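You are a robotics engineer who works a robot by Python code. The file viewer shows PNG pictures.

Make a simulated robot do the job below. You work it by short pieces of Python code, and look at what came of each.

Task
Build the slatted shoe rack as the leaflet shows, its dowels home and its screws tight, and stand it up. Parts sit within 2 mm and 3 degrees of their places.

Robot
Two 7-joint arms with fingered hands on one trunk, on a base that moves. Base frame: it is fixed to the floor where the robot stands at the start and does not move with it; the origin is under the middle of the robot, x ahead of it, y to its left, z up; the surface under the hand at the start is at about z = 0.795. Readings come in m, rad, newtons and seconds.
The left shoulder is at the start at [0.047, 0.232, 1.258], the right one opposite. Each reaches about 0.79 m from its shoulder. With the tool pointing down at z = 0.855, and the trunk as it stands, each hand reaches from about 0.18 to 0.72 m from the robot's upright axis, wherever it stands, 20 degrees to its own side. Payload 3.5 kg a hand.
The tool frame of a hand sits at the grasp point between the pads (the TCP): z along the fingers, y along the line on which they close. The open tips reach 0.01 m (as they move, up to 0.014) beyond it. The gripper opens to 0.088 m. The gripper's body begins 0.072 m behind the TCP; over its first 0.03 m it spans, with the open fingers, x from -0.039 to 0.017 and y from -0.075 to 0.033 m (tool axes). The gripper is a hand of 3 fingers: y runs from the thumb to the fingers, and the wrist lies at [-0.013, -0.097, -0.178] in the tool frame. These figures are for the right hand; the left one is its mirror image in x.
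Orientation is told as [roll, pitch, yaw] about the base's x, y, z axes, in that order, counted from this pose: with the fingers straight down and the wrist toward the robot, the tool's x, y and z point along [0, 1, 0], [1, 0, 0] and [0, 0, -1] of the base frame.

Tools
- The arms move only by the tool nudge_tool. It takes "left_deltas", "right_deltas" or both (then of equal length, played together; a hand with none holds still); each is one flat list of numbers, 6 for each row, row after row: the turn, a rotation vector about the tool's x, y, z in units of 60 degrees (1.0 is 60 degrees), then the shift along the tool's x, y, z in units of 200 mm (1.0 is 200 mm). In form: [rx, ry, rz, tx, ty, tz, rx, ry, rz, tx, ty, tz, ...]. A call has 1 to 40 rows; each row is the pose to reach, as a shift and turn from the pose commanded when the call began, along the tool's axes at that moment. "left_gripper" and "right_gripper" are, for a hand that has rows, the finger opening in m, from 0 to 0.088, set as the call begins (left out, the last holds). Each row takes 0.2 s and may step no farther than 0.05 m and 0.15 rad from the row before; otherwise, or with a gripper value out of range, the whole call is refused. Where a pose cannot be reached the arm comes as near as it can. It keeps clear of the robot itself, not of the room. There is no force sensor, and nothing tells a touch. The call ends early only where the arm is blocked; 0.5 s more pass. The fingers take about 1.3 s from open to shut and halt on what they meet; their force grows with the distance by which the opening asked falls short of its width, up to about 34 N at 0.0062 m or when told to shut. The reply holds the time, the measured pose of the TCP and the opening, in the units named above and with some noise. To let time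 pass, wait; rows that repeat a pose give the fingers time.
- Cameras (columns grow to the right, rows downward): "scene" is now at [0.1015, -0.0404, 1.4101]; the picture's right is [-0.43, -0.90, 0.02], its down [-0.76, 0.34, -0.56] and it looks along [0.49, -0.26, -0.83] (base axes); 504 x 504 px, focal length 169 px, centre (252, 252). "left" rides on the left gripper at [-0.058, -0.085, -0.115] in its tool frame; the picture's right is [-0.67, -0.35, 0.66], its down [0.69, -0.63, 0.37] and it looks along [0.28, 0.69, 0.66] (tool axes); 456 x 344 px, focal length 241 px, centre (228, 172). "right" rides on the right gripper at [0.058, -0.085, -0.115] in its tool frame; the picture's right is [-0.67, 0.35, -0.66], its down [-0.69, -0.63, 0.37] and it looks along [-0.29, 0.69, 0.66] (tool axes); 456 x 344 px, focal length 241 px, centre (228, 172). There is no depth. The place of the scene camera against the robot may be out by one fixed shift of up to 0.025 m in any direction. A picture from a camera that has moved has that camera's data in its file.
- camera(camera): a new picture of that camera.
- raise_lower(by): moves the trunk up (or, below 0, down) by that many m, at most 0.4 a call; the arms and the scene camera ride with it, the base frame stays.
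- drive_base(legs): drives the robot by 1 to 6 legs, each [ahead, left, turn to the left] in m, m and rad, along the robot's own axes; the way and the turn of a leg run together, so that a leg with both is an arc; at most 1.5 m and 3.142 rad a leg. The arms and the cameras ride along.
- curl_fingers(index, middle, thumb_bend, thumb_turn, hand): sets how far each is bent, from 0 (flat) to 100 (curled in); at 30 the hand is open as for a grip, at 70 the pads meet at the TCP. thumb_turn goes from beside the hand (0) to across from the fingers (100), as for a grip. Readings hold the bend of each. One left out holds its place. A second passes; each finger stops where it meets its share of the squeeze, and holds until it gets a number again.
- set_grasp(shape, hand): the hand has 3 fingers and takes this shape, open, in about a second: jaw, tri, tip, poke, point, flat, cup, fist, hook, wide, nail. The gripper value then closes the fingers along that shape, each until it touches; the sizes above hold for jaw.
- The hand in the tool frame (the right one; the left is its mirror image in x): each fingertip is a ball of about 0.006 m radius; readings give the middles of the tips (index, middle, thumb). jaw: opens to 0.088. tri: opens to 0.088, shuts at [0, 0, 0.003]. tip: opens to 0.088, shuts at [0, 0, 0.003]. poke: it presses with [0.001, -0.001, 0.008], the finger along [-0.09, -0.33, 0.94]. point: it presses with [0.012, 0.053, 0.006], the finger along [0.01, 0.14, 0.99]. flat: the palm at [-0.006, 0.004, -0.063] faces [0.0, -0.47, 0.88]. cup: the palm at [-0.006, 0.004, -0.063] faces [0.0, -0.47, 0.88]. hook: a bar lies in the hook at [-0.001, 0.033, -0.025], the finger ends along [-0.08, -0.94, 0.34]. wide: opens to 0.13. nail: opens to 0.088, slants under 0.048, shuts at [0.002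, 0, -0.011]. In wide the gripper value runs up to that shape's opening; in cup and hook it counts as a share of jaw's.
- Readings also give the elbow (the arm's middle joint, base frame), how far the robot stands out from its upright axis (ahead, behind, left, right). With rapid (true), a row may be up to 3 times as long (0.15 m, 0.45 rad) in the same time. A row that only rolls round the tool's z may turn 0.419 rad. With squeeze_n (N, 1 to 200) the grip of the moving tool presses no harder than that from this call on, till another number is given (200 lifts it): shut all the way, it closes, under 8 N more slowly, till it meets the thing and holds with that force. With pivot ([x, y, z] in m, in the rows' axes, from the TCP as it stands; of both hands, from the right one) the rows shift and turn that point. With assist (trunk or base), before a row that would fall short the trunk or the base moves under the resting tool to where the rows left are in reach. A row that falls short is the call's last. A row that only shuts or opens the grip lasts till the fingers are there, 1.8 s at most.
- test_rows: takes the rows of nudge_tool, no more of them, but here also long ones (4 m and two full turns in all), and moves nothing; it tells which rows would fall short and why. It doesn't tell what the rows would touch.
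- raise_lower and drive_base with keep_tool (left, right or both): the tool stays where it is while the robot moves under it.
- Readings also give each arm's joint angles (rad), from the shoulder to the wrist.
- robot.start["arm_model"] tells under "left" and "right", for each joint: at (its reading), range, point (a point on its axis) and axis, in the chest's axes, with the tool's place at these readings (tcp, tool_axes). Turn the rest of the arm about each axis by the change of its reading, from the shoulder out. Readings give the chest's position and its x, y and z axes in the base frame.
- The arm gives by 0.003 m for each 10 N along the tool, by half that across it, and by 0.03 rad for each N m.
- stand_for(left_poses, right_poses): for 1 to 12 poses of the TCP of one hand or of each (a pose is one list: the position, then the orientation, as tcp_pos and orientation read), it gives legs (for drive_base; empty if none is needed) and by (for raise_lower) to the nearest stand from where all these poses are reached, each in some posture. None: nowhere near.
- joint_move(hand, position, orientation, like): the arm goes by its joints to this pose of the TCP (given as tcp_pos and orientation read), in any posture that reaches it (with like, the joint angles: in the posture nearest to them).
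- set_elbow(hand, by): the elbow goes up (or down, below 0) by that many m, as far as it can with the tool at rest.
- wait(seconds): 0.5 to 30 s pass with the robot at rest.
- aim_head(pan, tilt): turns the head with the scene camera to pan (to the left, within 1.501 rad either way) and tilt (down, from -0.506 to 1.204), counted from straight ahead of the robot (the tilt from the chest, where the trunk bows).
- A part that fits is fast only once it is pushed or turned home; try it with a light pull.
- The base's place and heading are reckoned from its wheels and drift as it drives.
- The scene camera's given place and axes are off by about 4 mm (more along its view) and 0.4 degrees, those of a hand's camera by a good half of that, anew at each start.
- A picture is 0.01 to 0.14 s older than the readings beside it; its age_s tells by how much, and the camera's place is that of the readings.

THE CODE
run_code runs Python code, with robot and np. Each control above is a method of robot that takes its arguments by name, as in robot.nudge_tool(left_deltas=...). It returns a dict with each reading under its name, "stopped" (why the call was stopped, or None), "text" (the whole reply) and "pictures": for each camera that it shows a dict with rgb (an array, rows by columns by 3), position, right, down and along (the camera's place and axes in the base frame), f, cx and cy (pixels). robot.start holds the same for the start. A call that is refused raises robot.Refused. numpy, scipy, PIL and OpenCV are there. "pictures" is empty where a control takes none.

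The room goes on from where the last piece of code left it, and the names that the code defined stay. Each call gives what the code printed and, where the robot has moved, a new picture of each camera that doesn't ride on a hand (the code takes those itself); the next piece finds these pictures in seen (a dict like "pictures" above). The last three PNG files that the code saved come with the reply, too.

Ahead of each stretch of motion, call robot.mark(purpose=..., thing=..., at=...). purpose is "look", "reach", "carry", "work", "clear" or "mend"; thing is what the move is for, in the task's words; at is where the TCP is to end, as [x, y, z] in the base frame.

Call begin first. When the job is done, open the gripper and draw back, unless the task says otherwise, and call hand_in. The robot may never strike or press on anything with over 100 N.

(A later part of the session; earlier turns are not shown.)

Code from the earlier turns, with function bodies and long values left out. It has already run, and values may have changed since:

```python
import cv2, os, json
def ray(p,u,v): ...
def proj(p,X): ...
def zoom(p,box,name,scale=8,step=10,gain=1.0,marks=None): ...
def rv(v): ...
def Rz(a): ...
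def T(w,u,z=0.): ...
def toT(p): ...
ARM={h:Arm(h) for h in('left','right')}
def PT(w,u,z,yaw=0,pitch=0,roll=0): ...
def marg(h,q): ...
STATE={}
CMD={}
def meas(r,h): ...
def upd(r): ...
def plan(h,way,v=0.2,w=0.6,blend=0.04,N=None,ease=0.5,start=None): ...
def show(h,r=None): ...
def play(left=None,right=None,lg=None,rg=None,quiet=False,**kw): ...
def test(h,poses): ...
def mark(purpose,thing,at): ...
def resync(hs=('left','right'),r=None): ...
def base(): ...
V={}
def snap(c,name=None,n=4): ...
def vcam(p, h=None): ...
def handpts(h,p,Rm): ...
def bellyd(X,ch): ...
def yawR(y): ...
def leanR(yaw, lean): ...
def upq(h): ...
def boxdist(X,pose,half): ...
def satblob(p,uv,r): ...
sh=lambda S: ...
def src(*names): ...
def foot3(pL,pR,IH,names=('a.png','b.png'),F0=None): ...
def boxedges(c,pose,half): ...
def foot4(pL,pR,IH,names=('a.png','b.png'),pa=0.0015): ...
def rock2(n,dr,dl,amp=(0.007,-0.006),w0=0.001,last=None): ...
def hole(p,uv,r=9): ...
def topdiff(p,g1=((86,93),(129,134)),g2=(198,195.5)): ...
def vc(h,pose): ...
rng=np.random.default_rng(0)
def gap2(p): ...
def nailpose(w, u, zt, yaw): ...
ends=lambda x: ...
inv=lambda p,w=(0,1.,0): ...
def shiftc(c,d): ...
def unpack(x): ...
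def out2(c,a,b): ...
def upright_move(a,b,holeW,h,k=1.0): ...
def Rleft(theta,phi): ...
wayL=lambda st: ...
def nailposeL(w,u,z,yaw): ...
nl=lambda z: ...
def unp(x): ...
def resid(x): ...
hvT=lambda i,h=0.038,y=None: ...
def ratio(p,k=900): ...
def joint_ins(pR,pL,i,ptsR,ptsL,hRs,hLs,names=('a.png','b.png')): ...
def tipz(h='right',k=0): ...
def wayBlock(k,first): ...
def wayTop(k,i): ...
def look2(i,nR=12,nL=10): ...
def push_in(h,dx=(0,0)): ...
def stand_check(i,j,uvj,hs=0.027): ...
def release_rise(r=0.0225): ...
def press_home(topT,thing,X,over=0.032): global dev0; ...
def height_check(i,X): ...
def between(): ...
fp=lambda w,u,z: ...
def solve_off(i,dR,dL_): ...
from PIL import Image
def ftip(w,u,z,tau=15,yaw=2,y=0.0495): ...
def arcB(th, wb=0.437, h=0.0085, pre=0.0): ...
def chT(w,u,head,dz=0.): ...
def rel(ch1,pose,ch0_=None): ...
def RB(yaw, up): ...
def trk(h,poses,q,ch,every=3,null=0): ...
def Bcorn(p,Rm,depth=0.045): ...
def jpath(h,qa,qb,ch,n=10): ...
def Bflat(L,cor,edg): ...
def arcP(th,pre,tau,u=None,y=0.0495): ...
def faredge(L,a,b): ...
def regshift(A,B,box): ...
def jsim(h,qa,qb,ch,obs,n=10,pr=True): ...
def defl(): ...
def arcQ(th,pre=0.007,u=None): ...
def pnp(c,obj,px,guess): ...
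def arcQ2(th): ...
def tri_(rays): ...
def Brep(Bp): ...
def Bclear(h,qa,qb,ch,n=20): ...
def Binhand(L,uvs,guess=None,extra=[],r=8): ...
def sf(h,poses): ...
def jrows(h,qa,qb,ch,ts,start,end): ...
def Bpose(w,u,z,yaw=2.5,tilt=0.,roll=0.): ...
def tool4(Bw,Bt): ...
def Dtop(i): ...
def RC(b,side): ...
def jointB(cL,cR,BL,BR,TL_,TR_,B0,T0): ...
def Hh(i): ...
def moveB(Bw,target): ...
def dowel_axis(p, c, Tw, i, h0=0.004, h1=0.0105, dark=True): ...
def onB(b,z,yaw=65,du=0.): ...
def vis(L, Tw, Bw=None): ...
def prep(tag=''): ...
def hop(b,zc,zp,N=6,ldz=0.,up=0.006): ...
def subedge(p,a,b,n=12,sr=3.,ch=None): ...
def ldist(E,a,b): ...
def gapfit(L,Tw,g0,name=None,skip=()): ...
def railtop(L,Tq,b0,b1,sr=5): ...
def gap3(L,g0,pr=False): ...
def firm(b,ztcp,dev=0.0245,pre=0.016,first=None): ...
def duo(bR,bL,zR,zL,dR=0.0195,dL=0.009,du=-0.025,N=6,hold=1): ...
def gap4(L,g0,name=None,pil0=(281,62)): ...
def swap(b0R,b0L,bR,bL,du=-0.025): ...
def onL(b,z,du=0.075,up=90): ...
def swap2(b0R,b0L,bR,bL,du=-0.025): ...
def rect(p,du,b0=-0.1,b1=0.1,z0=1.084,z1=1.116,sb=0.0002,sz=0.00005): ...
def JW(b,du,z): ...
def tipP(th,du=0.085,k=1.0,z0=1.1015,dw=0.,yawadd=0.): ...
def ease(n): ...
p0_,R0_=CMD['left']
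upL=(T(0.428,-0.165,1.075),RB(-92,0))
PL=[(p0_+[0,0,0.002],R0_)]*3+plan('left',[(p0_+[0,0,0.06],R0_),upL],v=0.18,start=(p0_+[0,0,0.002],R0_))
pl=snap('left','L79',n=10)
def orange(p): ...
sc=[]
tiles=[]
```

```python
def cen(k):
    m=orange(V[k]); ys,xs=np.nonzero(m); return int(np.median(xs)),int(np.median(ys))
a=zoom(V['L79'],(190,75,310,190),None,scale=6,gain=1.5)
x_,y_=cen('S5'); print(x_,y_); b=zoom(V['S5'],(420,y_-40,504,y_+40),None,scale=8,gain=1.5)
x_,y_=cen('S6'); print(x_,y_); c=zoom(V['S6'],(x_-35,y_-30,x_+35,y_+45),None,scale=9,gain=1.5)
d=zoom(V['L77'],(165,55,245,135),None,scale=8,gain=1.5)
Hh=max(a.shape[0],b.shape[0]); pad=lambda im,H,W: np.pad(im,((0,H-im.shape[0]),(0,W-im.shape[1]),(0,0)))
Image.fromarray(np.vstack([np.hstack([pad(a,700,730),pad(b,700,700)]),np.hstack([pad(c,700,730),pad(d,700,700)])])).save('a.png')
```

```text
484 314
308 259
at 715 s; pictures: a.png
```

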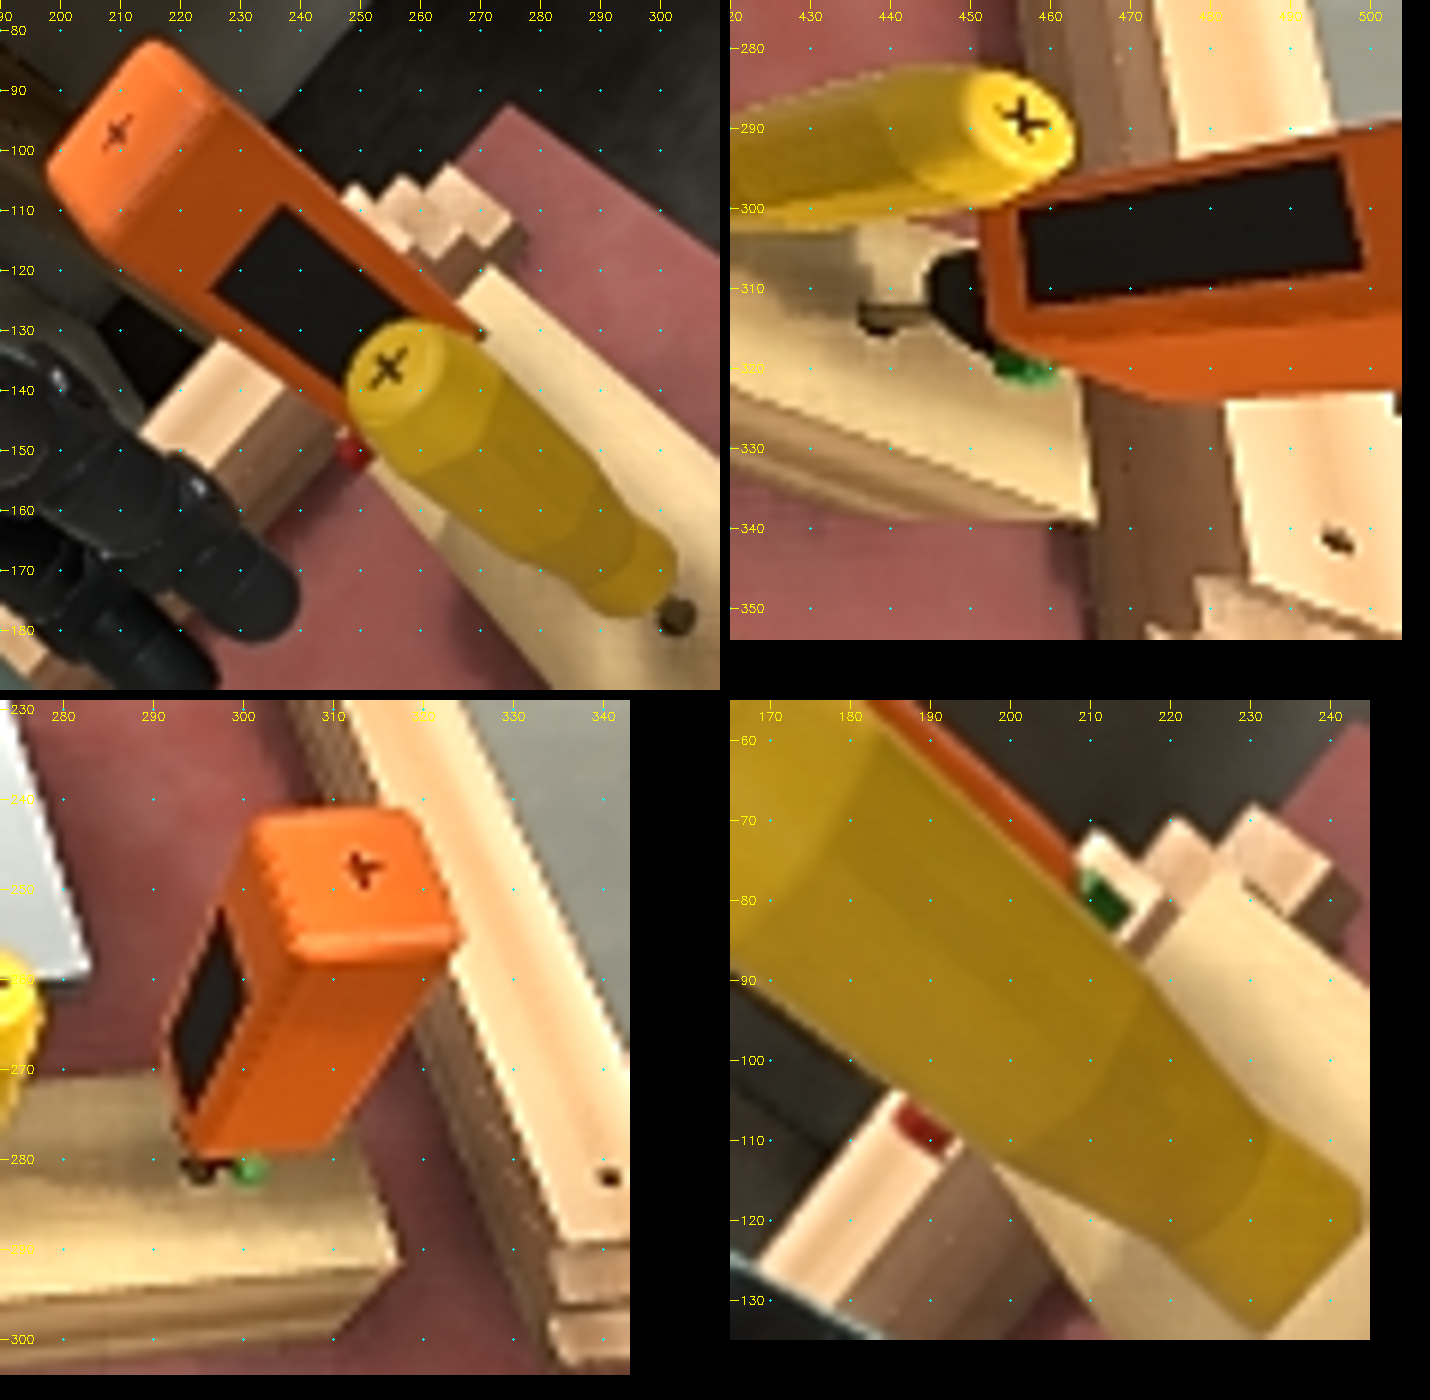

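```python
c77,c78,c79=[vcam(V[k]) for k in('L77','L78','L79')]
def tri2v(obs):
    A_=np.zeros((3,3)); b_=np.zeros(3)
    for c_,uv in obs:
        o,d=ray(c_,*uv); M=np.eye(3)-np.outer(d,d); A_+=M; b_+=M@o
    X=np.linalg.solve(A_,b_); return X,[np.round(proj(c_,X)-np.array(uv),1).tolist() for c_,uv in obs]
def onu(c_,uv,u0):
    o,d=ray(c_,*uv); o=toT(o); d=toT(d); return o+d*(u0-o[1])/d[1]
for nme,obs in {'plus':[(c78,(103.6,12)),(c79,(209.4,97.2))],'padNear':[(c78,(142.9,28)),(c79,(237.2,109))],'padFar':[(c78,(128.5,50.5)),(c79,(225,123.2))],'yplus':[(c78,(147.6,50.5)),(c79,(254.8,136.4))],'red':[(c78,(182.5,105.3)),(c79,(248.3,150.5))]}.items():
    X,r_=tri2v(obs); print(nme,toT(X).round(4),r_)
u0=-0.372
for nme,c_,uv in[('green tip top',c78,(204.2,70.5)),('green tip bot',c78,(210,75.5)),('red tip top',c78,(179.5,103.3)),('red tip bot',c78,(185.8,108)),('green tip top',c77,(209.5,76)),('green tip bot',c77,(215,81)),('red tip top',c77,(185.3,107.3)),('red tip bot',c77,(191.6,112)),('plus',c78,(103.6,12))]:
    print(nme,onu(c_,uv,u0).round(4))
```

```text
plus [ 0.405  -0.3676  1.0228] [[0.2, -0.4], [-0.2, 0.3]]
padNear [ 0.3917 -0.345   0.993 ] [[0.1, -0.1], [-0.1, 0.1]]
padFar [ 0.4165 -0.3453  0.9927] [[0.2, -0.3], [-0.2, 0.2]]
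yplus [ 0.3989 -0.2837  0.9927] [[0.1, -0.2], [-0.1, 0.1]]
red [ 0.4331 -0.3677  0.9053] [[0.5, -0.8], [-0.4, 0.6]]
green tip top [ 0.3838 -0.372   0.9088]
green tip bot [ 0.3836 -0.372   0.8988]
red tip top [ 0.4353 -0.372   0.9081]
red tip bot [ 0.4356 -0.372   0.8973]
green tip top [ 0.3831 -0.372   0.9084]
green tip bot [ 0.3832 -0.372   0.8984]
red tip top [ 0.434 -0.372  0.908]
red tip bot [ 0.4342 -0.372   0.8968]
plus [ 0.4059 -0.372   1.0225]
at 715 s; pictures: none, as the robot has not moved
```

```python
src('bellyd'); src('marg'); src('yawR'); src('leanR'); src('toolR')
def bestq(h,pR,ch,q0,nn=4):
    A_=ARM[h]; q,e=A_.ik(pR[0],pR[1],ch,np.array(q0,float),it=60)
    for k in range(nn): q,e=A_.ik(pR[0],pR[1],ch,q,null=0.3)
    P_=A_.fk(q,ch)[2]; return q,e,marg(h,q),np.linalg.norm(P_[5]-P_[1]),min(bellyd(a,ch)-r_ for a,r_ in handpts(h,*pR))
Lean=rv(T(0,1,0)*np.radians(-5))
def scrR(yw): return rv([0,0,np.radians(yw-30)])@Lean@yawR(30)
SET=[('right','slatpick',PT(0.556,-0.517,0.803,90),[0.64,1.06,-0.32,1.26,2.36,-1.89,-0.89]),
('right','near',PT(0.364,-0.035,0.972,-2),[2.43,0.22,-1.67,2.12,1.87,-1.54,2.7]),
('right','far',PT(0.50,-0.035,0.972,-2),[2.04,0.37,-1.58,1.82,1.7,-1.7,2.49]),
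('right','s1',(T(0.752,-0.25,0.83),scrR(30)),[1.26,0.65,-1.12,1.09,1.32,-0.83,0.45]),
('right','s6',(T(0.752,-0.40,0.83),scrR(30)),[1.04,0.8,-0.74,1.04,1.53,-0.94,-0.04]),
('right','Anear',(T(0.37,0.131,1.0),scrR(70)),[1.89,0.04,-1.25,1.65,1.49,-1.42,1.47]),
('right','Afar',(T(0.506,0.131,1.0),scrR(60)),[1.89,0.04,-1.25,1.65,1.49,-1.42,1.47]),
('right','Bnear',(T(0.359,-0.167,1.0),scrR(60)),[1.89,0.74,-1.25,2.2,1.8,-1.2,1.2]),
('left','pick',PT(0.4055,-0.368,0.968,-90),[2.26,0.15,-1.98,1.49,-0.57,0.32,2.52]),
('left','Anear',PT(0.37,0.131,1.15,-90),[1.56,1.98,-0.91,2.21,-0.99,1.61,1.8]),
('left','Afar',PT(0.506,0.131,1.15,-90),[1.56,1.98,-0.91,2.21,-0.99,1.61,1.8]),
('left','Bnear',PT(0.359,-0.167,1.15,-90),[1.94,0.83,-1.15,1.69,-1.45,1.36,2.52]),
('left','Bfar',PT(0.495,-0.167,1.15,-90),[1.94,0.83,-1.15,1.69,-1.45,1.36,2.52]),
('left','watch',PT(0.43,0.23,0.99,-90),[1.56,1.7,-1.2,2.21,-0.7,1.5,1.5])]
for (w_,u_,hd_,dz_) in [(0.07,-0.13,0,0),(0.08,-0.14,-10,0.03),(0.09,-0.15,-10,0.05),(0.07,-0.12,-15,0.03),(0.09,-0.15,0,0.05)]:
    chN,leg=chT(w_,u_,hd_,dz_); print('---',w_,u_,hd_,dz_)
    for h_,nme,pR_,q0_ in SET:
        q,e,m_,d_,bd_=bestq(h_,pR_,chN,q0_); print('  ',h_[0],nme.ljust(9),'e%.3f m%.2f sw%.3f body%.3f'%(e,m_,d_,bd_),q.round(2))
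```

```text
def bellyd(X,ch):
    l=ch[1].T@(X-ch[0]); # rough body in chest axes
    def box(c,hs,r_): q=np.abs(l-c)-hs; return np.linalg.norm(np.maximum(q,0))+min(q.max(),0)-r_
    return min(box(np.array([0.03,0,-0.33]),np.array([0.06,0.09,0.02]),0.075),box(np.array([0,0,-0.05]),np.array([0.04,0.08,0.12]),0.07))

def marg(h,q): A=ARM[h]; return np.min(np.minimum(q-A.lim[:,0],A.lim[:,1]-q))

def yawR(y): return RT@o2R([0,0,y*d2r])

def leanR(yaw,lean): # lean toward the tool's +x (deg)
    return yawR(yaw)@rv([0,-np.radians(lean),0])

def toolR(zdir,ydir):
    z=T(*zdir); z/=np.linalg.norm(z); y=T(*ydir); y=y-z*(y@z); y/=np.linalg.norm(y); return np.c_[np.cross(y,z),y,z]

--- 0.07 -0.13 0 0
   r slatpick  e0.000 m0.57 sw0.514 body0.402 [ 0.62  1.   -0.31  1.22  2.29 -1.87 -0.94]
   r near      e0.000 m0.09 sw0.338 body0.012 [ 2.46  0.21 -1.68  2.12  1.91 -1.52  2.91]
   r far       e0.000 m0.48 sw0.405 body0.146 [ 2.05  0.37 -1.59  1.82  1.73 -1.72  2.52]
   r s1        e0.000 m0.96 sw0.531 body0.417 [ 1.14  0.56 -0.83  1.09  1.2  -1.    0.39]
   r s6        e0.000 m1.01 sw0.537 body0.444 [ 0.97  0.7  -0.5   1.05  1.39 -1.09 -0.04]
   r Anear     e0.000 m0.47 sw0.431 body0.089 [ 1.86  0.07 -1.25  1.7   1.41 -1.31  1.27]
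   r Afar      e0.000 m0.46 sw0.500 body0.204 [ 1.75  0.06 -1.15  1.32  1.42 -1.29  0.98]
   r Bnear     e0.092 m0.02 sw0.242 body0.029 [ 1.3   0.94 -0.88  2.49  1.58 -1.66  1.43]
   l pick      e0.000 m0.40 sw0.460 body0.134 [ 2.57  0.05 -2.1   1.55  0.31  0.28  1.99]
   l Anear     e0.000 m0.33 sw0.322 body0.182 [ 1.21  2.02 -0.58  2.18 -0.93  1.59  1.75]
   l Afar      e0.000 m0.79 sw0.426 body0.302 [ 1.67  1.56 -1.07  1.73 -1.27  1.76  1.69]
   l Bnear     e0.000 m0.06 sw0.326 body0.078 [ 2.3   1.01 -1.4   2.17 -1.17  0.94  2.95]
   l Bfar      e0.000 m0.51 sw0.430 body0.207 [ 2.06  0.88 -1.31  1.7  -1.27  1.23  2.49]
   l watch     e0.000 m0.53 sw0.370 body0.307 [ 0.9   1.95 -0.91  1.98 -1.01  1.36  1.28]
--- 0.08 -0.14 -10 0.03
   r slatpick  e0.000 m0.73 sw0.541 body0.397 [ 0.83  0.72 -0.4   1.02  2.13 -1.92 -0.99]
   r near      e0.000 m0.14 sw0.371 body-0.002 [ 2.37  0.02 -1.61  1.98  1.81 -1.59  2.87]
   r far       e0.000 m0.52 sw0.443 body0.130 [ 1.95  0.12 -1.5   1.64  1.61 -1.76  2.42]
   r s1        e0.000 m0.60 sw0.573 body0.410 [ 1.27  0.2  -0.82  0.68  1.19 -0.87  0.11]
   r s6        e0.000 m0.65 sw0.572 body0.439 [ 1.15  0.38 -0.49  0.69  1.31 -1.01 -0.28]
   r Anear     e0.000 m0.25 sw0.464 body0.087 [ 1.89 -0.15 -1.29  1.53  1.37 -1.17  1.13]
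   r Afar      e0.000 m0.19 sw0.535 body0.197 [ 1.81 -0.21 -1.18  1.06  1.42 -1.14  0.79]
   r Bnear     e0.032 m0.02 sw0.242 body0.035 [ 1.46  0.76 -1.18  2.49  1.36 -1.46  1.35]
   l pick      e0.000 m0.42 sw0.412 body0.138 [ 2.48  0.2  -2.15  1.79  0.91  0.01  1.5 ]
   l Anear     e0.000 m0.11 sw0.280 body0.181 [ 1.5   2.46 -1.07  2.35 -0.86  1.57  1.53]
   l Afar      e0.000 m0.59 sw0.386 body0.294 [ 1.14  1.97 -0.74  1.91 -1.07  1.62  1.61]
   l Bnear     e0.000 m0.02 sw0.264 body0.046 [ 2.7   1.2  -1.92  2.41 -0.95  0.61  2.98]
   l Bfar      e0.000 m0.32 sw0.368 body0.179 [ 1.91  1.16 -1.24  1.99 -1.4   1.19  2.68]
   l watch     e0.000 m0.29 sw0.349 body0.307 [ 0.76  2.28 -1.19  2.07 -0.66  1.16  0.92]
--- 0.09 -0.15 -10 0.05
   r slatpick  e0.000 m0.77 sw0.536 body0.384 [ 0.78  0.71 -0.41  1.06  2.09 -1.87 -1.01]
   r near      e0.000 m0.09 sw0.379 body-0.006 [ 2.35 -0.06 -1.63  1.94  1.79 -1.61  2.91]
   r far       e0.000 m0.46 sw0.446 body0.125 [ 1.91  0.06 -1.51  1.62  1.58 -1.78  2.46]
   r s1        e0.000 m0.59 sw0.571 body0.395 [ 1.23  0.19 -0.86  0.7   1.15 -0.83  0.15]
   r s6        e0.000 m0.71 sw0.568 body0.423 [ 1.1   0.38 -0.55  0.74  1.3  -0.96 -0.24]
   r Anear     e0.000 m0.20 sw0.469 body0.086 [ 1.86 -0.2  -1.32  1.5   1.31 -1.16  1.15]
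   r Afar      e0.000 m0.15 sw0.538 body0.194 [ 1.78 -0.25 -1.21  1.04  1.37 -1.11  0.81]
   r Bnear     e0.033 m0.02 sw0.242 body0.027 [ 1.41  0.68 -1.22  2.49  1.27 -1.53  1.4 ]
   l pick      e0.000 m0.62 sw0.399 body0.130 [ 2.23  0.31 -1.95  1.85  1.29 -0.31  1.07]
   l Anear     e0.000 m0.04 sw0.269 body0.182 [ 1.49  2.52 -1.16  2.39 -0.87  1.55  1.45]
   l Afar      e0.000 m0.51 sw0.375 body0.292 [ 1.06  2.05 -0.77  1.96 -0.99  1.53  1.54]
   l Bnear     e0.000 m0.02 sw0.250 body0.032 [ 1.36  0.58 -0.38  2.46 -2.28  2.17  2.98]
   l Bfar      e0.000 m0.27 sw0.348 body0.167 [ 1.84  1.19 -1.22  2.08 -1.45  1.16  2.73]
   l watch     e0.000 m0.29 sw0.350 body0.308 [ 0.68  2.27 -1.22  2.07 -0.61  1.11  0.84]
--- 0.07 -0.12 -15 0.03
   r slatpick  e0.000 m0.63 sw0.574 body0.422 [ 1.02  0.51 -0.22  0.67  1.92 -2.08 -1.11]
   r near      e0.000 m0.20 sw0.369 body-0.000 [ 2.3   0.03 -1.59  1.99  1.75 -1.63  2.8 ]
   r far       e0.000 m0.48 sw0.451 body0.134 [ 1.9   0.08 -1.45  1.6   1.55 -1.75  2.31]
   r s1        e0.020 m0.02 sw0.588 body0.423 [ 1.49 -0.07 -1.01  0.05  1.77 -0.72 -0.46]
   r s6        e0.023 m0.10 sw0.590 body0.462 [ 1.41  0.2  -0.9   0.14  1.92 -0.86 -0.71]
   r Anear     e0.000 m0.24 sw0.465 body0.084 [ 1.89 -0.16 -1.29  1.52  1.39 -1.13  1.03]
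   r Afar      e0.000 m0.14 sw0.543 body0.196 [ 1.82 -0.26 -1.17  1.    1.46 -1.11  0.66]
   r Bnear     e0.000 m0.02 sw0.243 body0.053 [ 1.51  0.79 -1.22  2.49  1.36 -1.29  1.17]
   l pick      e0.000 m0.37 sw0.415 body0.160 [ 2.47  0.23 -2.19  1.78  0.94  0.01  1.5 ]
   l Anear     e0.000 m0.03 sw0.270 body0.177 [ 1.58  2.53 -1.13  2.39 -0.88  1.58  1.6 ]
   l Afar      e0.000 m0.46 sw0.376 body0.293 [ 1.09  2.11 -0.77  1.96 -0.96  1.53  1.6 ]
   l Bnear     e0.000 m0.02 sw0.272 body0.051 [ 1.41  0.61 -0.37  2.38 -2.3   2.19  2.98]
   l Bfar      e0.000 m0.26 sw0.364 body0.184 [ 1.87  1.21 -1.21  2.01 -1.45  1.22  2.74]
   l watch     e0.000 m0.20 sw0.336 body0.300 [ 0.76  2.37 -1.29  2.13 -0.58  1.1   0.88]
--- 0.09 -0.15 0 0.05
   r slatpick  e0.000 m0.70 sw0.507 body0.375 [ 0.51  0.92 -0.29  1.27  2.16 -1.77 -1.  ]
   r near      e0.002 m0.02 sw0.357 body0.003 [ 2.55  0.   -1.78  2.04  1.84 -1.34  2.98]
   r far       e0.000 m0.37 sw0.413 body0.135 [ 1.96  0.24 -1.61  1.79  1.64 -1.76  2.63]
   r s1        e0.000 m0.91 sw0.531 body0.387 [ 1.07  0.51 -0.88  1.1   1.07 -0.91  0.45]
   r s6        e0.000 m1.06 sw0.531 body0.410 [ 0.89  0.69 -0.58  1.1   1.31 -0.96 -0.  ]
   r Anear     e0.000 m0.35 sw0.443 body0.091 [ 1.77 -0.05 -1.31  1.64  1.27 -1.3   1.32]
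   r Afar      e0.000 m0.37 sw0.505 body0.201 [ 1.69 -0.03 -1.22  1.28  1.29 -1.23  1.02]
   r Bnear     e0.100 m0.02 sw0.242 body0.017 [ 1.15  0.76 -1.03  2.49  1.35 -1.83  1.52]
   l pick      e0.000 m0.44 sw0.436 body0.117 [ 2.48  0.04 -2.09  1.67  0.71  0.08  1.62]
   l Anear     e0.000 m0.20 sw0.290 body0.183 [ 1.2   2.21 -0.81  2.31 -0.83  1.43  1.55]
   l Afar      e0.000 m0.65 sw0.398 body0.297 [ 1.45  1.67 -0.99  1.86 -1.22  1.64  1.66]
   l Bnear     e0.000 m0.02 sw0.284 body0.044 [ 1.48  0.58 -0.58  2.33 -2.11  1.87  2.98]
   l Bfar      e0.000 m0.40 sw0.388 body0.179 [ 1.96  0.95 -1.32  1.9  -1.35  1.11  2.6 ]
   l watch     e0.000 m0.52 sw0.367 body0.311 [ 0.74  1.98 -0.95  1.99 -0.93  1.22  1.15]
at 715 s; pictures: none, as the robot has not moved
```

```python
import itertools
def wristp(h,pR): return pR[0]+pR[1]@np.array([-0.013 if h=='right' else 0.013,-0.097,-0.178])
def shp(h,ch): return ARM[h].fk(ARM[h].q0,ch)[2][1]
def ev(h,pR,ch,sh):
    d=np.linalg.norm(wristp(h,pR)-sh[h]); b=min(bellyd(a,ch)-r_ for a,r_ in handpts(h,*pR))
    return min(d-0.255,0.585-d,b)
GR_={'slat':('right',[PT(0.556,-0.517,0.803,90)]),'near':('right',[PT(0.364,-0.035,0.972,-2)]),
 's1':('right',[(T(0.752,-0.25,0.83),scrR(y)) for y in(0,15,30)]),'s6':('right',[(T(0.752,-0.40,0.83),scrR(y)) for y in(0,15,30)]),
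 'Afar':('right',[(T(0.506,0.131,1.0),scrR(y)) for y in(45,60)]),'Bnear':('right',[(T(0.359,-0.167,1.0),scrR(y)) for y in(30,60,90,105)]),
 'pick':('left',[PT(0.4055,-0.368,0.968,-90)]),'dA':('left',[PT(0.37,0.131,1.15,y) for y in(-60,-90,-110)]),'dB':('left',[PT(0.359,-0.167,1.15,y) for y in(-60,-90,-110)])}
res_=[]
for w_,u_,hd_,dz_ in itertools.product([0.0,0.02,0.04,0.06],[-0.18,-0.14,-0.10,-0.06],[-10,0,10,20],[-0.08,-0.04,0,0.04]):
    chN,leg=chT(w_,u_,hd_,dz_); sh={h:shp(h,chN) for h in('left','right')}
    e_={k:max(ev(h,p_,chN,sh) for p_ in ps_) for k,(h,ps_) in GR_.items()}
    res_.append((min(e_.values()),(w_,u_,hd_,dz_),{k:round(v,3) for k,v in e_.items()}))
res_.sort(key=lambda r:-r[0])
for r in res_[:10]: print(round(r[0],3),r[1],{k:float(v) for k,v in r[2].items()})
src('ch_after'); base()
```

```text
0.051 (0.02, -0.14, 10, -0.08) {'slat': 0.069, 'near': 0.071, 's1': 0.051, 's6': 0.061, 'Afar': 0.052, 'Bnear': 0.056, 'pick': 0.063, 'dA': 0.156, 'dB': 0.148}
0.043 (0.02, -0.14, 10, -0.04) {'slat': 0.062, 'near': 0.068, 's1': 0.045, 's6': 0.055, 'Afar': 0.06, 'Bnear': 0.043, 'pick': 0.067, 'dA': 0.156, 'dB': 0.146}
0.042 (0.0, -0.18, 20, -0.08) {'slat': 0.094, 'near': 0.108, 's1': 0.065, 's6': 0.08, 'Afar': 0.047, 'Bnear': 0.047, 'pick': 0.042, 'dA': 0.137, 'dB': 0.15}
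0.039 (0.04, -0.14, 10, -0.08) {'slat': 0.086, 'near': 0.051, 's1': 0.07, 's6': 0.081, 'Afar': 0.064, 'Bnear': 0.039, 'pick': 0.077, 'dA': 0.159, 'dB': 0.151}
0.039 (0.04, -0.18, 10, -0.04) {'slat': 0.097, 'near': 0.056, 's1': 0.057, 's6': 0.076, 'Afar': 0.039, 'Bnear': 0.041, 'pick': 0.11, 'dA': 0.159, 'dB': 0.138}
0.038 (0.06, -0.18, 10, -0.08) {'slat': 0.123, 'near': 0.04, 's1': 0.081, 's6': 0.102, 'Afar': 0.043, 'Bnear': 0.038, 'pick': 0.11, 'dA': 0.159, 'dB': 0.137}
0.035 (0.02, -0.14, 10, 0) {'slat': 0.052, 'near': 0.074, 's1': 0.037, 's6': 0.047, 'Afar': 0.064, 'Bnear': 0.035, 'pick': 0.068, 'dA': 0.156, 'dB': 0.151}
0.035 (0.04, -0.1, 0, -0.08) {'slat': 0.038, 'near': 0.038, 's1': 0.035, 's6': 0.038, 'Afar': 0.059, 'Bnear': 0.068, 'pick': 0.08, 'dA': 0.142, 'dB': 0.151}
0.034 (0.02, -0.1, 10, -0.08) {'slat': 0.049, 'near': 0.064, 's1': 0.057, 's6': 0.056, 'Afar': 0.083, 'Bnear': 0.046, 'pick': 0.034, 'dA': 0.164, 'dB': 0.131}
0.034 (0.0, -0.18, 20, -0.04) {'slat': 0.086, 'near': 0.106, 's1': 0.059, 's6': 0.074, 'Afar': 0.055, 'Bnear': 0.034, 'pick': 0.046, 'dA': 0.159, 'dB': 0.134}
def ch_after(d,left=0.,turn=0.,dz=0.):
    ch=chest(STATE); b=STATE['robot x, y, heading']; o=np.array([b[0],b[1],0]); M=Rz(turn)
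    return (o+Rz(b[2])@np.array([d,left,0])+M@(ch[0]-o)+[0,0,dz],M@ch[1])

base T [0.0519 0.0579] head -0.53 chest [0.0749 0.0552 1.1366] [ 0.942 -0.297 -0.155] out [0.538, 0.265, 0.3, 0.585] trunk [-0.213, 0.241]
at 715 s; pictures: none, as the robot has not moved
```

```python
SET=[('right','slatpick',PT(0.556,-0.517,0.803,90),[0.64,1.06,-0.32,1.26,2.36,-1.89,-0.89]),
('right','slatup',PT(0.556,-0.517,1.05,90),[0.9,1.2,-0.6,1.26,2.36,-1.89,-0.89]),
('right','near',PT(0.364,-0.035,0.972,-2),[2.43,0.22,-1.67,2.12,1.87,-1.54,2.7]),
('right','nearRoll',(T(0.364,-0.035,0.972),leanR(-2,-15)),[2.43,0.22,-1.67,2.12,1.87,-1.54,2.7]),
('right','far',PT(0.50,-0.035,0.972,-2),[2.04,0.37,-1.58,1.82,1.7,-1.7,2.49]),
('right','s1',(T(0.752,-0.25,0.83),scrR(30)),[1.26,0.65,-1.12,1.09,1.32,-0.83,0.45]),
('right','s6',(T(0.752,-0.40,0.83),scrR(30)),[1.04,0.8,-0.74,1.04,1.53,-0.94,-0.04]),
('right','Anear',(T(0.37,0.131,1.0),scrR(60)),[1.89,0.04,-1.25,1.65,1.49,-1.42,1.47]),
('right','Afar',(T(0.506,0.131,1.0),scrR(60)),[1.89,0.04,-1.25,1.65,1.49,-1.42,1.47]),
('right','Bnear90',(T(0.359,-0.167,1.0),scrR(90)),[1.89,1.2,-1.25,2.2,2.2,-1.2,1.0]),
('right','Bnear60',(T(0.359,-0.167,1.0),scrR(60)),[1.89,1.2,-1.25,2.2,2.2,-1.2,1.0]),
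('right','Bmid60',(T(0.427,-0.167,1.0),scrR(60)),[1.89,1.2,-1.25,2.2,2.2,-1.2,1.0]),
('left','pick',PT(0.4055,-0.368,0.968,-90),[2.26,0.15,-1.98,1.49,-0.57,0.32,2.52]),
('left','pickup',PT(0.4055,-0.368,1.10,-90),[2.26,0.15,-1.98,1.49,-0.57,0.6,2.52]),
('left','Anear',PT(0.37,0.131,1.15,-90),[1.56,1.98,-0.91,2.21,-0.99,1.61,1.8]),
('left','Afar',PT(0.506,0.131,1.15,-90),[1.56,1.98,-0.91,2.21,-0.99,1.61,1.8]),
('left','Bnear',PT(0.359,-0.167,1.15,-90),[1.94,0.83,-1.15,1.69,-1.45,1.36,2.52]),
('left','Bfar',PT(0.495,-0.167,1.15,-90),[1.94,0.83,-1.15,1.69,-1.45,1.36,2.52]),
('left','watch',PT(0.43,0.23,0.99,-90),[1.56,1.7,-1.2,2.21,-0.7,1.5,1.5])]
for (w_,u_,hd_,dz_) in [(0.025,-0.15,10,0),(0.025,-0.15,10,-0.04),(0.02,-0.17,12,0)]:
    chN,leg=chT(w_,u_,hd_,dz_); print('---',w_,u_,hd_,dz_,leg)
    for h_,nme,pR_,q0_ in SET:
        q,e,m_,d_,bd_=bestq(h_,pR_,chN,q0_); print('  ',h_[0],nme.ljust(9),'e%.3f m%.2f sw%.3f body%.3f'%(e,m_,d_,bd_),q.round(2),'elb',toT(ARM[h_].fk(q,chN)[2][3]).round(2))
```

```text
--- 0.025 -0.15 10 0 (np.float64(-0.025003047232114585), np.float64(-0.20815677249496095), np.float64(0.1838269523603969))
   r slatpick  e0.000 m0.58 sw0.518 body0.424 [ 0.46  1.05 -0.11  1.2   2.28 -1.88 -0.94] elb [ 0.28 -0.6   1.  ]
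   r slatup    e0.003 m0.02 sw0.500 body0.437 [ 0.8   1.49 -0.27  1.32  2.84 -2.14 -0.5 ] elb [ 0.3  -0.63  1.14]
   r near      e0.000 m0.10 sw0.343 body0.070 [ 2.38  0.35 -1.78  2.1   1.91 -1.55  2.9 ] elb [ 0.37 -0.25  1.33]
   r nearRoll  e0.053 m0.02 sw0.301 body0.062 [ 2.32  0.45 -1.79  2.27  1.59 -1.48  2.98] elb [ 0.39 -0.28  1.32]
   r far       e0.000 m0.49 sw0.411 body0.203 [ 1.97  0.52 -1.6   1.8   1.72 -1.76  2.51] elb [ 0.43 -0.32  1.23]
   r s1        e0.000 m1.02 sw0.537 body0.446 [ 1.09  0.69 -0.75  1.05  1.22 -0.98  0.37] elb [ 0.41 -0.45  1.02]
   r s6        e0.000 m0.97 sw0.542 body0.470 [ 0.89  0.82 -0.39  1.01  1.4  -1.07 -0.05] elb [ 0.38 -0.51  1.  ]
   r Anear     e0.000 m0.59 sw0.435 body0.137 [ 1.8   0.19 -1.24  1.68  1.39 -1.48  1.5 ] elb [ 0.42 -0.24  1.16]
   r Afar      e0.000 m0.59 sw0.505 body0.261 [ 1.67  0.19 -1.08  1.28  1.39 -1.34  0.94] elb [ 0.43 -0.25  1.13]
   r Bnear90   e0.008 m0.02 sw0.242 body0.106 [ 1.32  1.26 -0.96  2.49  1.8  -1.07  0.48] elb [ 0.38 -0.56  1.15]
   r Bnear60   e0.081 m0.02 sw0.242 body0.060 [ 1.23  1.1  -0.81  2.49  1.57 -1.61  1.42] elb [ 0.4  -0.54  1.11]
   r Bmid60    e0.000 m0.06 sw0.253 body0.128 [ 1.43  1.24 -1.08  2.45  1.49 -1.23  1.13] elb [ 0.39 -0.55  1.17]
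   l pick      e0.000 m0.39 sw0.507 body0.162 [ 2.36 -0.01 -1.91  1.27 -0.38  0.53  2.27] elb [ 0.31 -0.04  1.28]
   l pickup    e0.000 m0.53 sw0.519 body0.149 [ 2.39  0.13 -1.6   1.18 -0.84  0.92  2.45] elb [ 0.31 -0.01  1.31]
   l Anear     e0.000 m0.61 sw0.387 body0.237 [ 1.68  1.56 -1.02  1.91 -1.2   1.73  1.72] elb [0.15 0.37 1.24]
   l Afar      e0.000 m1.00 sw0.503 body0.360 [ 1.87  1.16 -1.31  1.29 -1.31  1.86  1.44] elb [0.25 0.31 1.25]
   l Bnear     e0.000 m0.38 sw0.386 body0.128 [ 2.18  0.83 -1.33  1.91 -1.16  1.08  2.62] elb [0.3  0.21 1.32]
   l Bfar      e0.000 m0.86 sw0.501 body0.257 [ 2.07  0.6  -1.32  1.31 -1.22  1.38  2.14] elb [0.34 0.15 1.28]
   l watch     e0.000 m0.88 sw0.444 body0.361 [ 1.37  1.49 -1.2   1.64 -1.27  1.6   1.28] elb [0.16 0.38 1.19]
--- 0.025 -0.15 10 -0.04 (np.float64(-0.025003047232114585), np.float64(-0.20815677249496095), np.float64(0.1838269523603969))
   r slatpick  e0.000 m0.48 sw0.507 body0.428 [ 0.47  1.14 -0.14  1.27  2.38 -1.88 -0.87] elb [ 0.28 -0.62  0.98]
   r slatup    e0.034 m0.02 sw0.508 body0.432 [ 0.91  1.46 -0.23  1.27  2.84 -2.34 -0.31] elb [ 0.31 -0.62  1.11]
   r near      e0.000 m0.19 sw0.344 body0.065 [ 2.46  0.42 -1.74  2.09  2.01 -1.55  2.81] elb [ 0.35 -0.26  1.31]
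   r nearRoll  e0.017 m0.02 sw0.301 body0.056 [ 2.52  0.5  -1.83  2.27  1.68 -1.3   2.98] elb [ 0.35 -0.29  1.33]
   r far       e0.000 m0.54 sw0.412 body0.199 [ 2.08  0.56 -1.6   1.79  1.82 -1.74  2.46] elb [ 0.42 -0.32  1.23]
   r s1        e0.000 m1.09 sw0.527 body0.455 [ 1.13  0.74 -0.76  1.12  1.27 -1.07  0.44] elb [ 0.41 -0.46  1.  ]
   r s6        e0.000 m1.05 sw0.533 body0.480 [ 0.93  0.88 -0.42  1.08  1.45 -1.15  0.04] elb [ 0.38 -0.52  0.98]
   r Anear     e0.000 m0.62 sw0.438 body0.136 [ 1.89  0.22 -1.21  1.66  1.5  -1.49  1.48] elb [ 0.42 -0.24  1.15]
   r Afar      e0.000 m0.61 sw0.508 body0.255 [ 1.74  0.21 -1.04  1.26  1.48 -1.39  0.94] elb [ 0.43 -0.25  1.11]
   r Bnear90   e0.000 m0.03 sw0.244 body0.100 [ 1.43  1.29 -0.91  2.48  1.97 -1.11  0.47] elb [ 0.38 -0.56  1.14]
   r Bnear60   e0.069 m0.02 sw0.242 body0.054 [ 1.43  1.18 -0.83  2.49  1.72 -1.53  1.42] elb [ 0.4  -0.54  1.13]
   r Bmid60    e0.000 m0.08 sw0.259 body0.122 [ 1.55  1.28 -1.05  2.43  1.66 -1.24  1.1 ] elb [ 0.38 -0.55  1.16]
   l pick      e0.000 m0.45 sw0.507 body0.156 [ 2.39  0.04 -1.84  1.27 -0.5   0.62  2.34] elb [ 0.31 -0.03  1.25]
   l pickup    e0.000 m0.54 sw0.530 body0.156 [ 2.39  0.14 -1.49  1.11 -0.95  1.07  2.45] elb [ 0.31 -0.01  1.27]
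   l Anear     e0.000 m0.69 sw0.406 body0.238 [ 1.79  1.53 -1.04  1.82 -1.21  1.84  1.71] elb [0.16 0.36 1.21]
   l Afar      e0.000 m0.88 sw0.518 body0.361 [ 1.97  1.13 -1.33  1.19 -1.33  1.98  1.39] elb [0.26 0.3  1.23]
   l Bnear     e0.000 m0.44 sw0.404 body0.143 [ 2.23  0.83 -1.29  1.83 -1.12  1.19  2.56] elb [0.29 0.2  1.29]
   l Bfar      e0.000 m0.83 sw0.516 body0.267 [ 2.14  0.58 -1.3   1.21 -1.23  1.49  2.09] elb [0.33 0.14 1.25]
   l watch     e0.000 m0.90 sw0.447 body0.355 [ 1.45  1.51 -1.19  1.62 -1.28  1.69  1.28] elb [0.16 0.38 1.16]
--- 0.02 -0.17 12 0 (np.float64(-0.029816953419113435), np.float64(-0.22820237817857086), np.float64(0.2187335374002835))
   r slatpick  e0.000 m0.59 sw0.509 body0.418 [ 0.41  1.06 -0.09  1.26  2.27 -1.83 -0.91] elb [ 0.28 -0.62  0.99]
   r slatup    e0.000 m0.02 sw0.491 body0.430 [ 0.75  1.54 -0.27  1.37  2.84 -2.04 -0.53] elb [ 0.3  -0.65  1.15]
   r near      e0.000 m0.12 sw0.357 body0.081 [ 2.38  0.33 -1.78  2.04  1.93 -1.56  2.89] elb [ 0.36 -0.25  1.33]
   r nearRoll  e0.049 m0.02 sw0.314 body0.072 [ 2.38  0.42 -1.84  2.21  1.6  -1.4   2.98] elb [ 0.37 -0.28  1.33]
   r far       e0.000 m0.50 sw0.422 body0.213 [ 1.97  0.51 -1.6   1.75  1.74 -1.77  2.51] elb [ 0.43 -0.32  1.23]
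   r s1        e0.000 m1.02 sw0.536 body0.448 [ 1.09  0.7  -0.76  1.06  1.2  -0.98  0.42] elb [ 0.42 -0.46  1.02]
   r s6        e0.000 m1.01 sw0.537 body0.467 [ 0.88  0.85 -0.43  1.05  1.39 -1.05  0.02] elb [ 0.38 -0.53  1.01]
   r Anear     e0.000 m0.57 sw0.449 body0.152 [ 1.79  0.17 -1.23  1.61  1.39 -1.48  1.47] elb [ 0.42 -0.24  1.16]
   r Afar      e0.000 m0.57 sw0.516 body0.276 [ 1.67  0.17 -1.06  1.21  1.38 -1.33  0.92] elb [ 0.42 -0.25  1.13]
   r Bnear90   e0.001 m0.02 sw0.242 body0.105 [ 1.37  1.24 -1.01  2.49  1.75 -1.06  0.54] elb [ 0.39 -0.56  1.16]
   r Bnear60   e0.072 m0.02 sw0.242 body0.064 [ 1.32  1.09 -0.91  2.49  1.53 -1.6   1.49] elb [ 0.41 -0.53  1.13]
   r Bmid60    e0.000 m0.08 sw0.257 body0.131 [ 1.45  1.21 -1.09  2.44  1.48 -1.26  1.19] elb [ 0.4  -0.55  1.17]
   l pick      e0.000 m0.42 sw0.503 body0.161 [ 2.34  0.01 -1.89  1.3  -0.43  0.54  2.25] elb [ 0.31 -0.04  1.28]
   l pickup    e0.000 m0.55 sw0.516 body0.148 [ 2.37  0.15 -1.58  1.21 -0.85  0.94  2.42] elb [ 0.3  -0.01  1.31]
   l Anear     e0.000 m0.69 sw0.405 body0.253 [ 1.71  1.52 -1.07  1.83 -1.22  1.78  1.63] elb [0.14 0.35 1.24]
   l Afar      e0.000 m0.93 sw0.521 body0.375 [ 1.9   1.1  -1.35  1.18 -1.32  1.93  1.33] elb [0.25 0.28 1.25]
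   l Bnear     e0.000 m0.46 sw0.389 body0.137 [ 2.16  0.84 -1.32  1.9  -1.15  1.11  2.54] elb [0.28 0.2  1.31]
   l Bfar      e0.000 m0.90 sw0.507 body0.266 [ 2.07  0.59 -1.32  1.27 -1.22  1.42  2.07] elb [0.32 0.14 1.27]
   l watch     e0.000 m0.99 sw0.465 body0.378 [ 1.42  1.43 -1.25  1.52 -1.29  1.66  1.19] elb [0.16 0.36 1.18]
at 715 s; pictures: none, as the robot has not moved
```

```python
def fam(h,pR,ch,sgn,n=14):
    A_=ARM[h]; best=None
    for i in range(n):
        q0=np.array([rng.uniform(1,2.4),rng.uniform(0.1,1.6),rng.uniform(-2,-0.6),rng.uniform(1,2.3),-sgn*rng.uniform(1,2.5),sgn*rng.uniform(0.8,1.8),rng.uniform(-2.8,2.8)])
        q,e=A_.ik(pR[0],pR[1],ch,q0,it=40)
        if e>5e-4: continue
        for k in range(3): q,e=A_.ik(pR[0],pR[1],ch,q,null=0.3)
        if e<5e-4 and np.sign(q[5])==sgn and q[2]<0 and np.sign(q[4])==-sgn and (best is None or marg(h,q)>marg(h,best)): best=q
    return best
def rep(h,nme,pR,ch,sg=(-1,1)):
    s=''
    for sgn in sg:
        q=fam(h,pR,ch,sgn); s+=' | '+('none' if q is None else 'm%.2f %s elb %s'%(marg(h,q),q.round(2),toT(ARM[h].fk(q,ch)[2][3]).round(2)))
    print('  ',nme.ljust(10),'body%.3f'%min(bellyd(a,ch)-r_ for a,r_ in handpts(h,*pR)),s)
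for st_ in [(0.015,-0.19,10,-0.03),(0.02,-0.10,8,-0.03)]:
    chN,leg=chT(*st_); print('---',st_)
    for y in(-60,-30,90,105,120): rep('right','Bnear%d'%y,(T(0.359,-0.167,1.0),scrR(y)),chN)
    for y,l in((-2,0),(-2,8),(178,0)): rep('right','near%d,%d'%(y,l),(T(0.364,-0.035,0.972),leanR(y,l)),chN)
    for y in(90,-90): rep('right','slat%d'%y,PT(0.556,-0.517,0.803,y),chN)
```

```text
--- (0.015, -0.19, 10, -0.03)
   Bnear-60   body0.109  | m0.04 [ 2.3   0.47 -1.66  1.98  2.82 -2.27 -2.45] elb [ 0.38 -0.32  1.29] | m0.49 [ 2.47  0.44 -1.81  1.98 -1.72  2.01 -0.89] elb [ 0.34 -0.31  1.33]
   Bnear-30   body0.064  | m0.26 [ 2.23  0.55 -1.54  2.2   2.51 -2.28 -2.74] elb [ 0.39 -0.35  1.28] | m0.31 [ 2.51  0.52 -1.78  2.2  -1.92  1.84 -1.06] elb [ 0.34 -0.33  1.34]
   Bnear90    body0.106  | m0.12 [ 1.39  1.06 -0.88  2.39  1.87 -1.26  0.6 ] elb [ 0.4  -0.56  1.11] | m0.13 [ 1.16  0.85 -0.59  2.38 -2.19  1.64  2.87] elb [ 0.4  -0.53  1.03]
   Bnear105   body0.134  | m0.22 [ 1.35  1.03 -0.85  2.29  2.09 -1.28  0.22] elb [ 0.4  -0.55  1.1 ] | m0.23 [ 1.25  0.94 -0.72  2.28 -1.87  1.43  2.61] elb [ 0.41 -0.54  1.07]
   Bnear120   body0.164  | m0.34 [ 1.3   0.93 -0.77  2.17  2.31 -1.46 -0.04] elb [ 0.41 -0.53  1.07] | m0.33 [ 1.53  1.07 -1.07  2.18 -1.42  1.18  2.25] elb [ 0.41 -0.55  1.14]
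   near-2,0   body0.084  | m0.24 [ 2.41  0.31 -1.72  1.92  2.01 -1.59  2.77] elb [ 0.35 -0.27  1.3 ] | m0.53 [ 2.44  0.3  -1.75  1.92 -2.03  1.54 -1.3 ] elb [ 0.34 -0.27  1.31]
   near-2,8   body0.093  | m0.35 [ 2.44  0.23 -1.74  1.81  2.16 -1.66  2.65] elb [ 0.33 -0.25  1.3 ] | m0.49 [ 2.47  0.23 -1.77  1.81 -1.94  1.62 -1.48] elb [ 0.33 -0.25  1.31]
   near178,0  body0.198  | m0.02 [ 1.69  0.27 -1.11  1.31  2.84 -2.08 -0.77] elb [ 0.42 -0.31  1.11] | m0.75 [ 1.93  0.34 -1.47  1.32 -1.23  1.79  0.92] elb [ 0.42 -0.31  1.18]
   slat90     body0.417  | m0.56 [ 0.52  1.09 -0.2   1.31  2.3  -1.81 -0.82] elb [ 0.28 -0.64  0.98] | m1.14 [ 0.89  1.42 -1.06  1.33 -1.2   1.31  1.19] elb [ 0.3  -0.66  1.08]
   slat-90    body0.373  | none | m0.53 [ 1.68  1.22 -2.03  1.71 -2.33  1.7  -1.02] elb [ 0.38 -0.58  1.16]
--- (0.02, -0.1, 8, -0.03)
   Bnear-60   body0.089  | m0.13 [ 2.3   0.71 -1.68  2.28  2.73 -2.21 -2.47] elb [ 0.38 -0.32  1.3 ] | m0.24 [ 2.45  0.68 -1.83  2.27 -1.81  1.99 -0.83] elb [ 0.35 -0.3   1.33]
   Bnear-30   body0.045  | m0.02 [ 2.22  0.79 -1.56  2.49  2.45 -2.24 -2.76] elb [ 0.39 -0.35  1.29] | m0.03 [ 2.47  0.77 -1.79  2.49 -2.04  1.87 -1.04] elb [ 0.35 -0.33  1.34]
   Bnear90    body0.125  | m0.03 [ 1.17  1.38 -0.68  2.49  2.1  -1.17  0.27] elb [ 0.32 -0.56  1.12] | m0.03 [ 1.04  1.27 -0.51  2.48 -1.78  1.33  2.74] elb [ 0.33 -0.55  1.09]
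   Bnear105   body0.155  | m0.14 [ 1.1   1.27 -0.6   2.38  2.32 -1.34 -0.01] elb [ 0.34 -0.54  1.09] | m0.13 [ 1.3   1.39 -0.85  2.39 -1.42  1.14  2.37] elb [ 0.33 -0.55  1.14]
   Bnear120   body0.166  | m0.24 [ 1.15  1.19 -0.65  2.27  2.51 -1.49 -0.24] elb [ 0.36 -0.53  1.09] | m0.24 [ 1.22  1.25 -0.74  2.28 -1.42  1.4   2.03] elb [ 0.35 -0.53  1.11]
   near-2,0   body0.062  | m0.15 [ 2.41  0.52 -1.75  2.25  1.91 -1.57  2.85] elb [ 0.36 -0.26  1.32] | m0.27 [ 2.41  0.52 -1.75  2.25 -2.15  1.56 -1.21] elb [ 0.36 -0.26  1.32]
   near-2,8   body0.066  | m0.27 [ 2.48  0.44 -1.79  2.15  2.05 -1.58  2.73] elb [ 0.34 -0.23  1.33] | m0.36 [ 2.46  0.44 -1.77  2.15 -2.04  1.61 -1.36] elb [ 0.35 -0.23  1.33]
   near178,0  body0.176  | none | m0.86 [ 1.85  0.59 -1.42  1.65 -1.27  1.75  0.98] elb [ 0.43 -0.31  1.18]
   slat90     body0.458  | m0.51 [ 0.59  1.06 -0.09  1.01  2.35 -2.08 -0.94] elb [ 0.29 -0.55  0.98] | m0.99 [ 1.03  1.41 -1.3   1.03 -1.09  1.52  0.83] elb [ 0.31 -0.57  1.09]
   slat-90    body0.406  | m0.04 [ 1.26  1.39 -1.51  1.65  1.69 -1.85  2.96] elb [ 0.33 -0.56  1.12] | m0.46 [ 1.56  1.36 -1.94  1.65 -2.4   1.63 -1.18] elb [ 0.34 -0.54  1.15]
at 715 s; pictures: none, as the robot has not moved
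```

```python
ps=snap('scene','S79',n=8)
chN,leg=chT(0.015,-0.19,10,0); a_=Rz(-leg[2]/2)@np.array([leg[0],leg[1],0]); print(leg,a_)
for h in('left','right'): print(h,toT(rel(chN,meas(STATE,h))[0]).round(3))
mark('reach','power driver and slats',rel(chN,meas(STATE,'left'))[0])
r=upd(robot.drive_base(legs=[[float(a_[0]),float(a_[1]),float(leg[2])]])); print(r['stopped']); resync(); base(); show('left'); show('right')
pl=snap('left','L80',n=10); pr=snap('right','R80',n=10); ps=snap('scene','S80',n=8)
Image.fromarray(np.clip(pl['rgb']*1.1,0,255).astype(np.uint8)).resize((1368,1032),Image.BICUBIC).save('l.png')
Image.fromarray(np.clip(pr['rgb']*1.0,0,255).astype(np.uint8)).resize((1368,1032),Image.BICUBIC).save('r.png')
```

```text
(np.float64(-0.034630859606112264), np.float64(-0.2482479838621808), np.float64(0.1838269523603969)) [-0.0572699  -0.24402155  0.        ]
left [ 0.426 -0.339  1.068]
right [ 0.577 -0.486  1.051]
None
base T [ 0.0177 -0.1855] head 9.27 chest [ 0.0377 -0.1893  1.1372] [ 0.98  -0.126 -0.155] out [0.538, 0.263, 0.299, 0.587] trunk [-0.215, 0.24]
left t=717.0 T [ 0.4252 -0.3411  1.0691] rpy [ -0.2   0.6 -81.5] dev mm [0. 0. 0.] deg [0. 0. 0.] grip 0.0501 elb [ 0.29 -0.01  1.34] q [ 2.47  0.3  -1.87  1.44 -0.53  0.66  2.45] 
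right t=717.0 T [ 0.5748 -0.4904  1.0498] rpy [ 0.1  0.  47.9] dev mm [0. 0. 0.] deg [0. 0. 0.] grip 0.0001 elb [ 0.25 -0.67  1.24] q [ 1.77  1.78 -1.6   1.74  2.43 -1.08 -0.19]
at 717 s; pictures: scene, l.png, r.png
```

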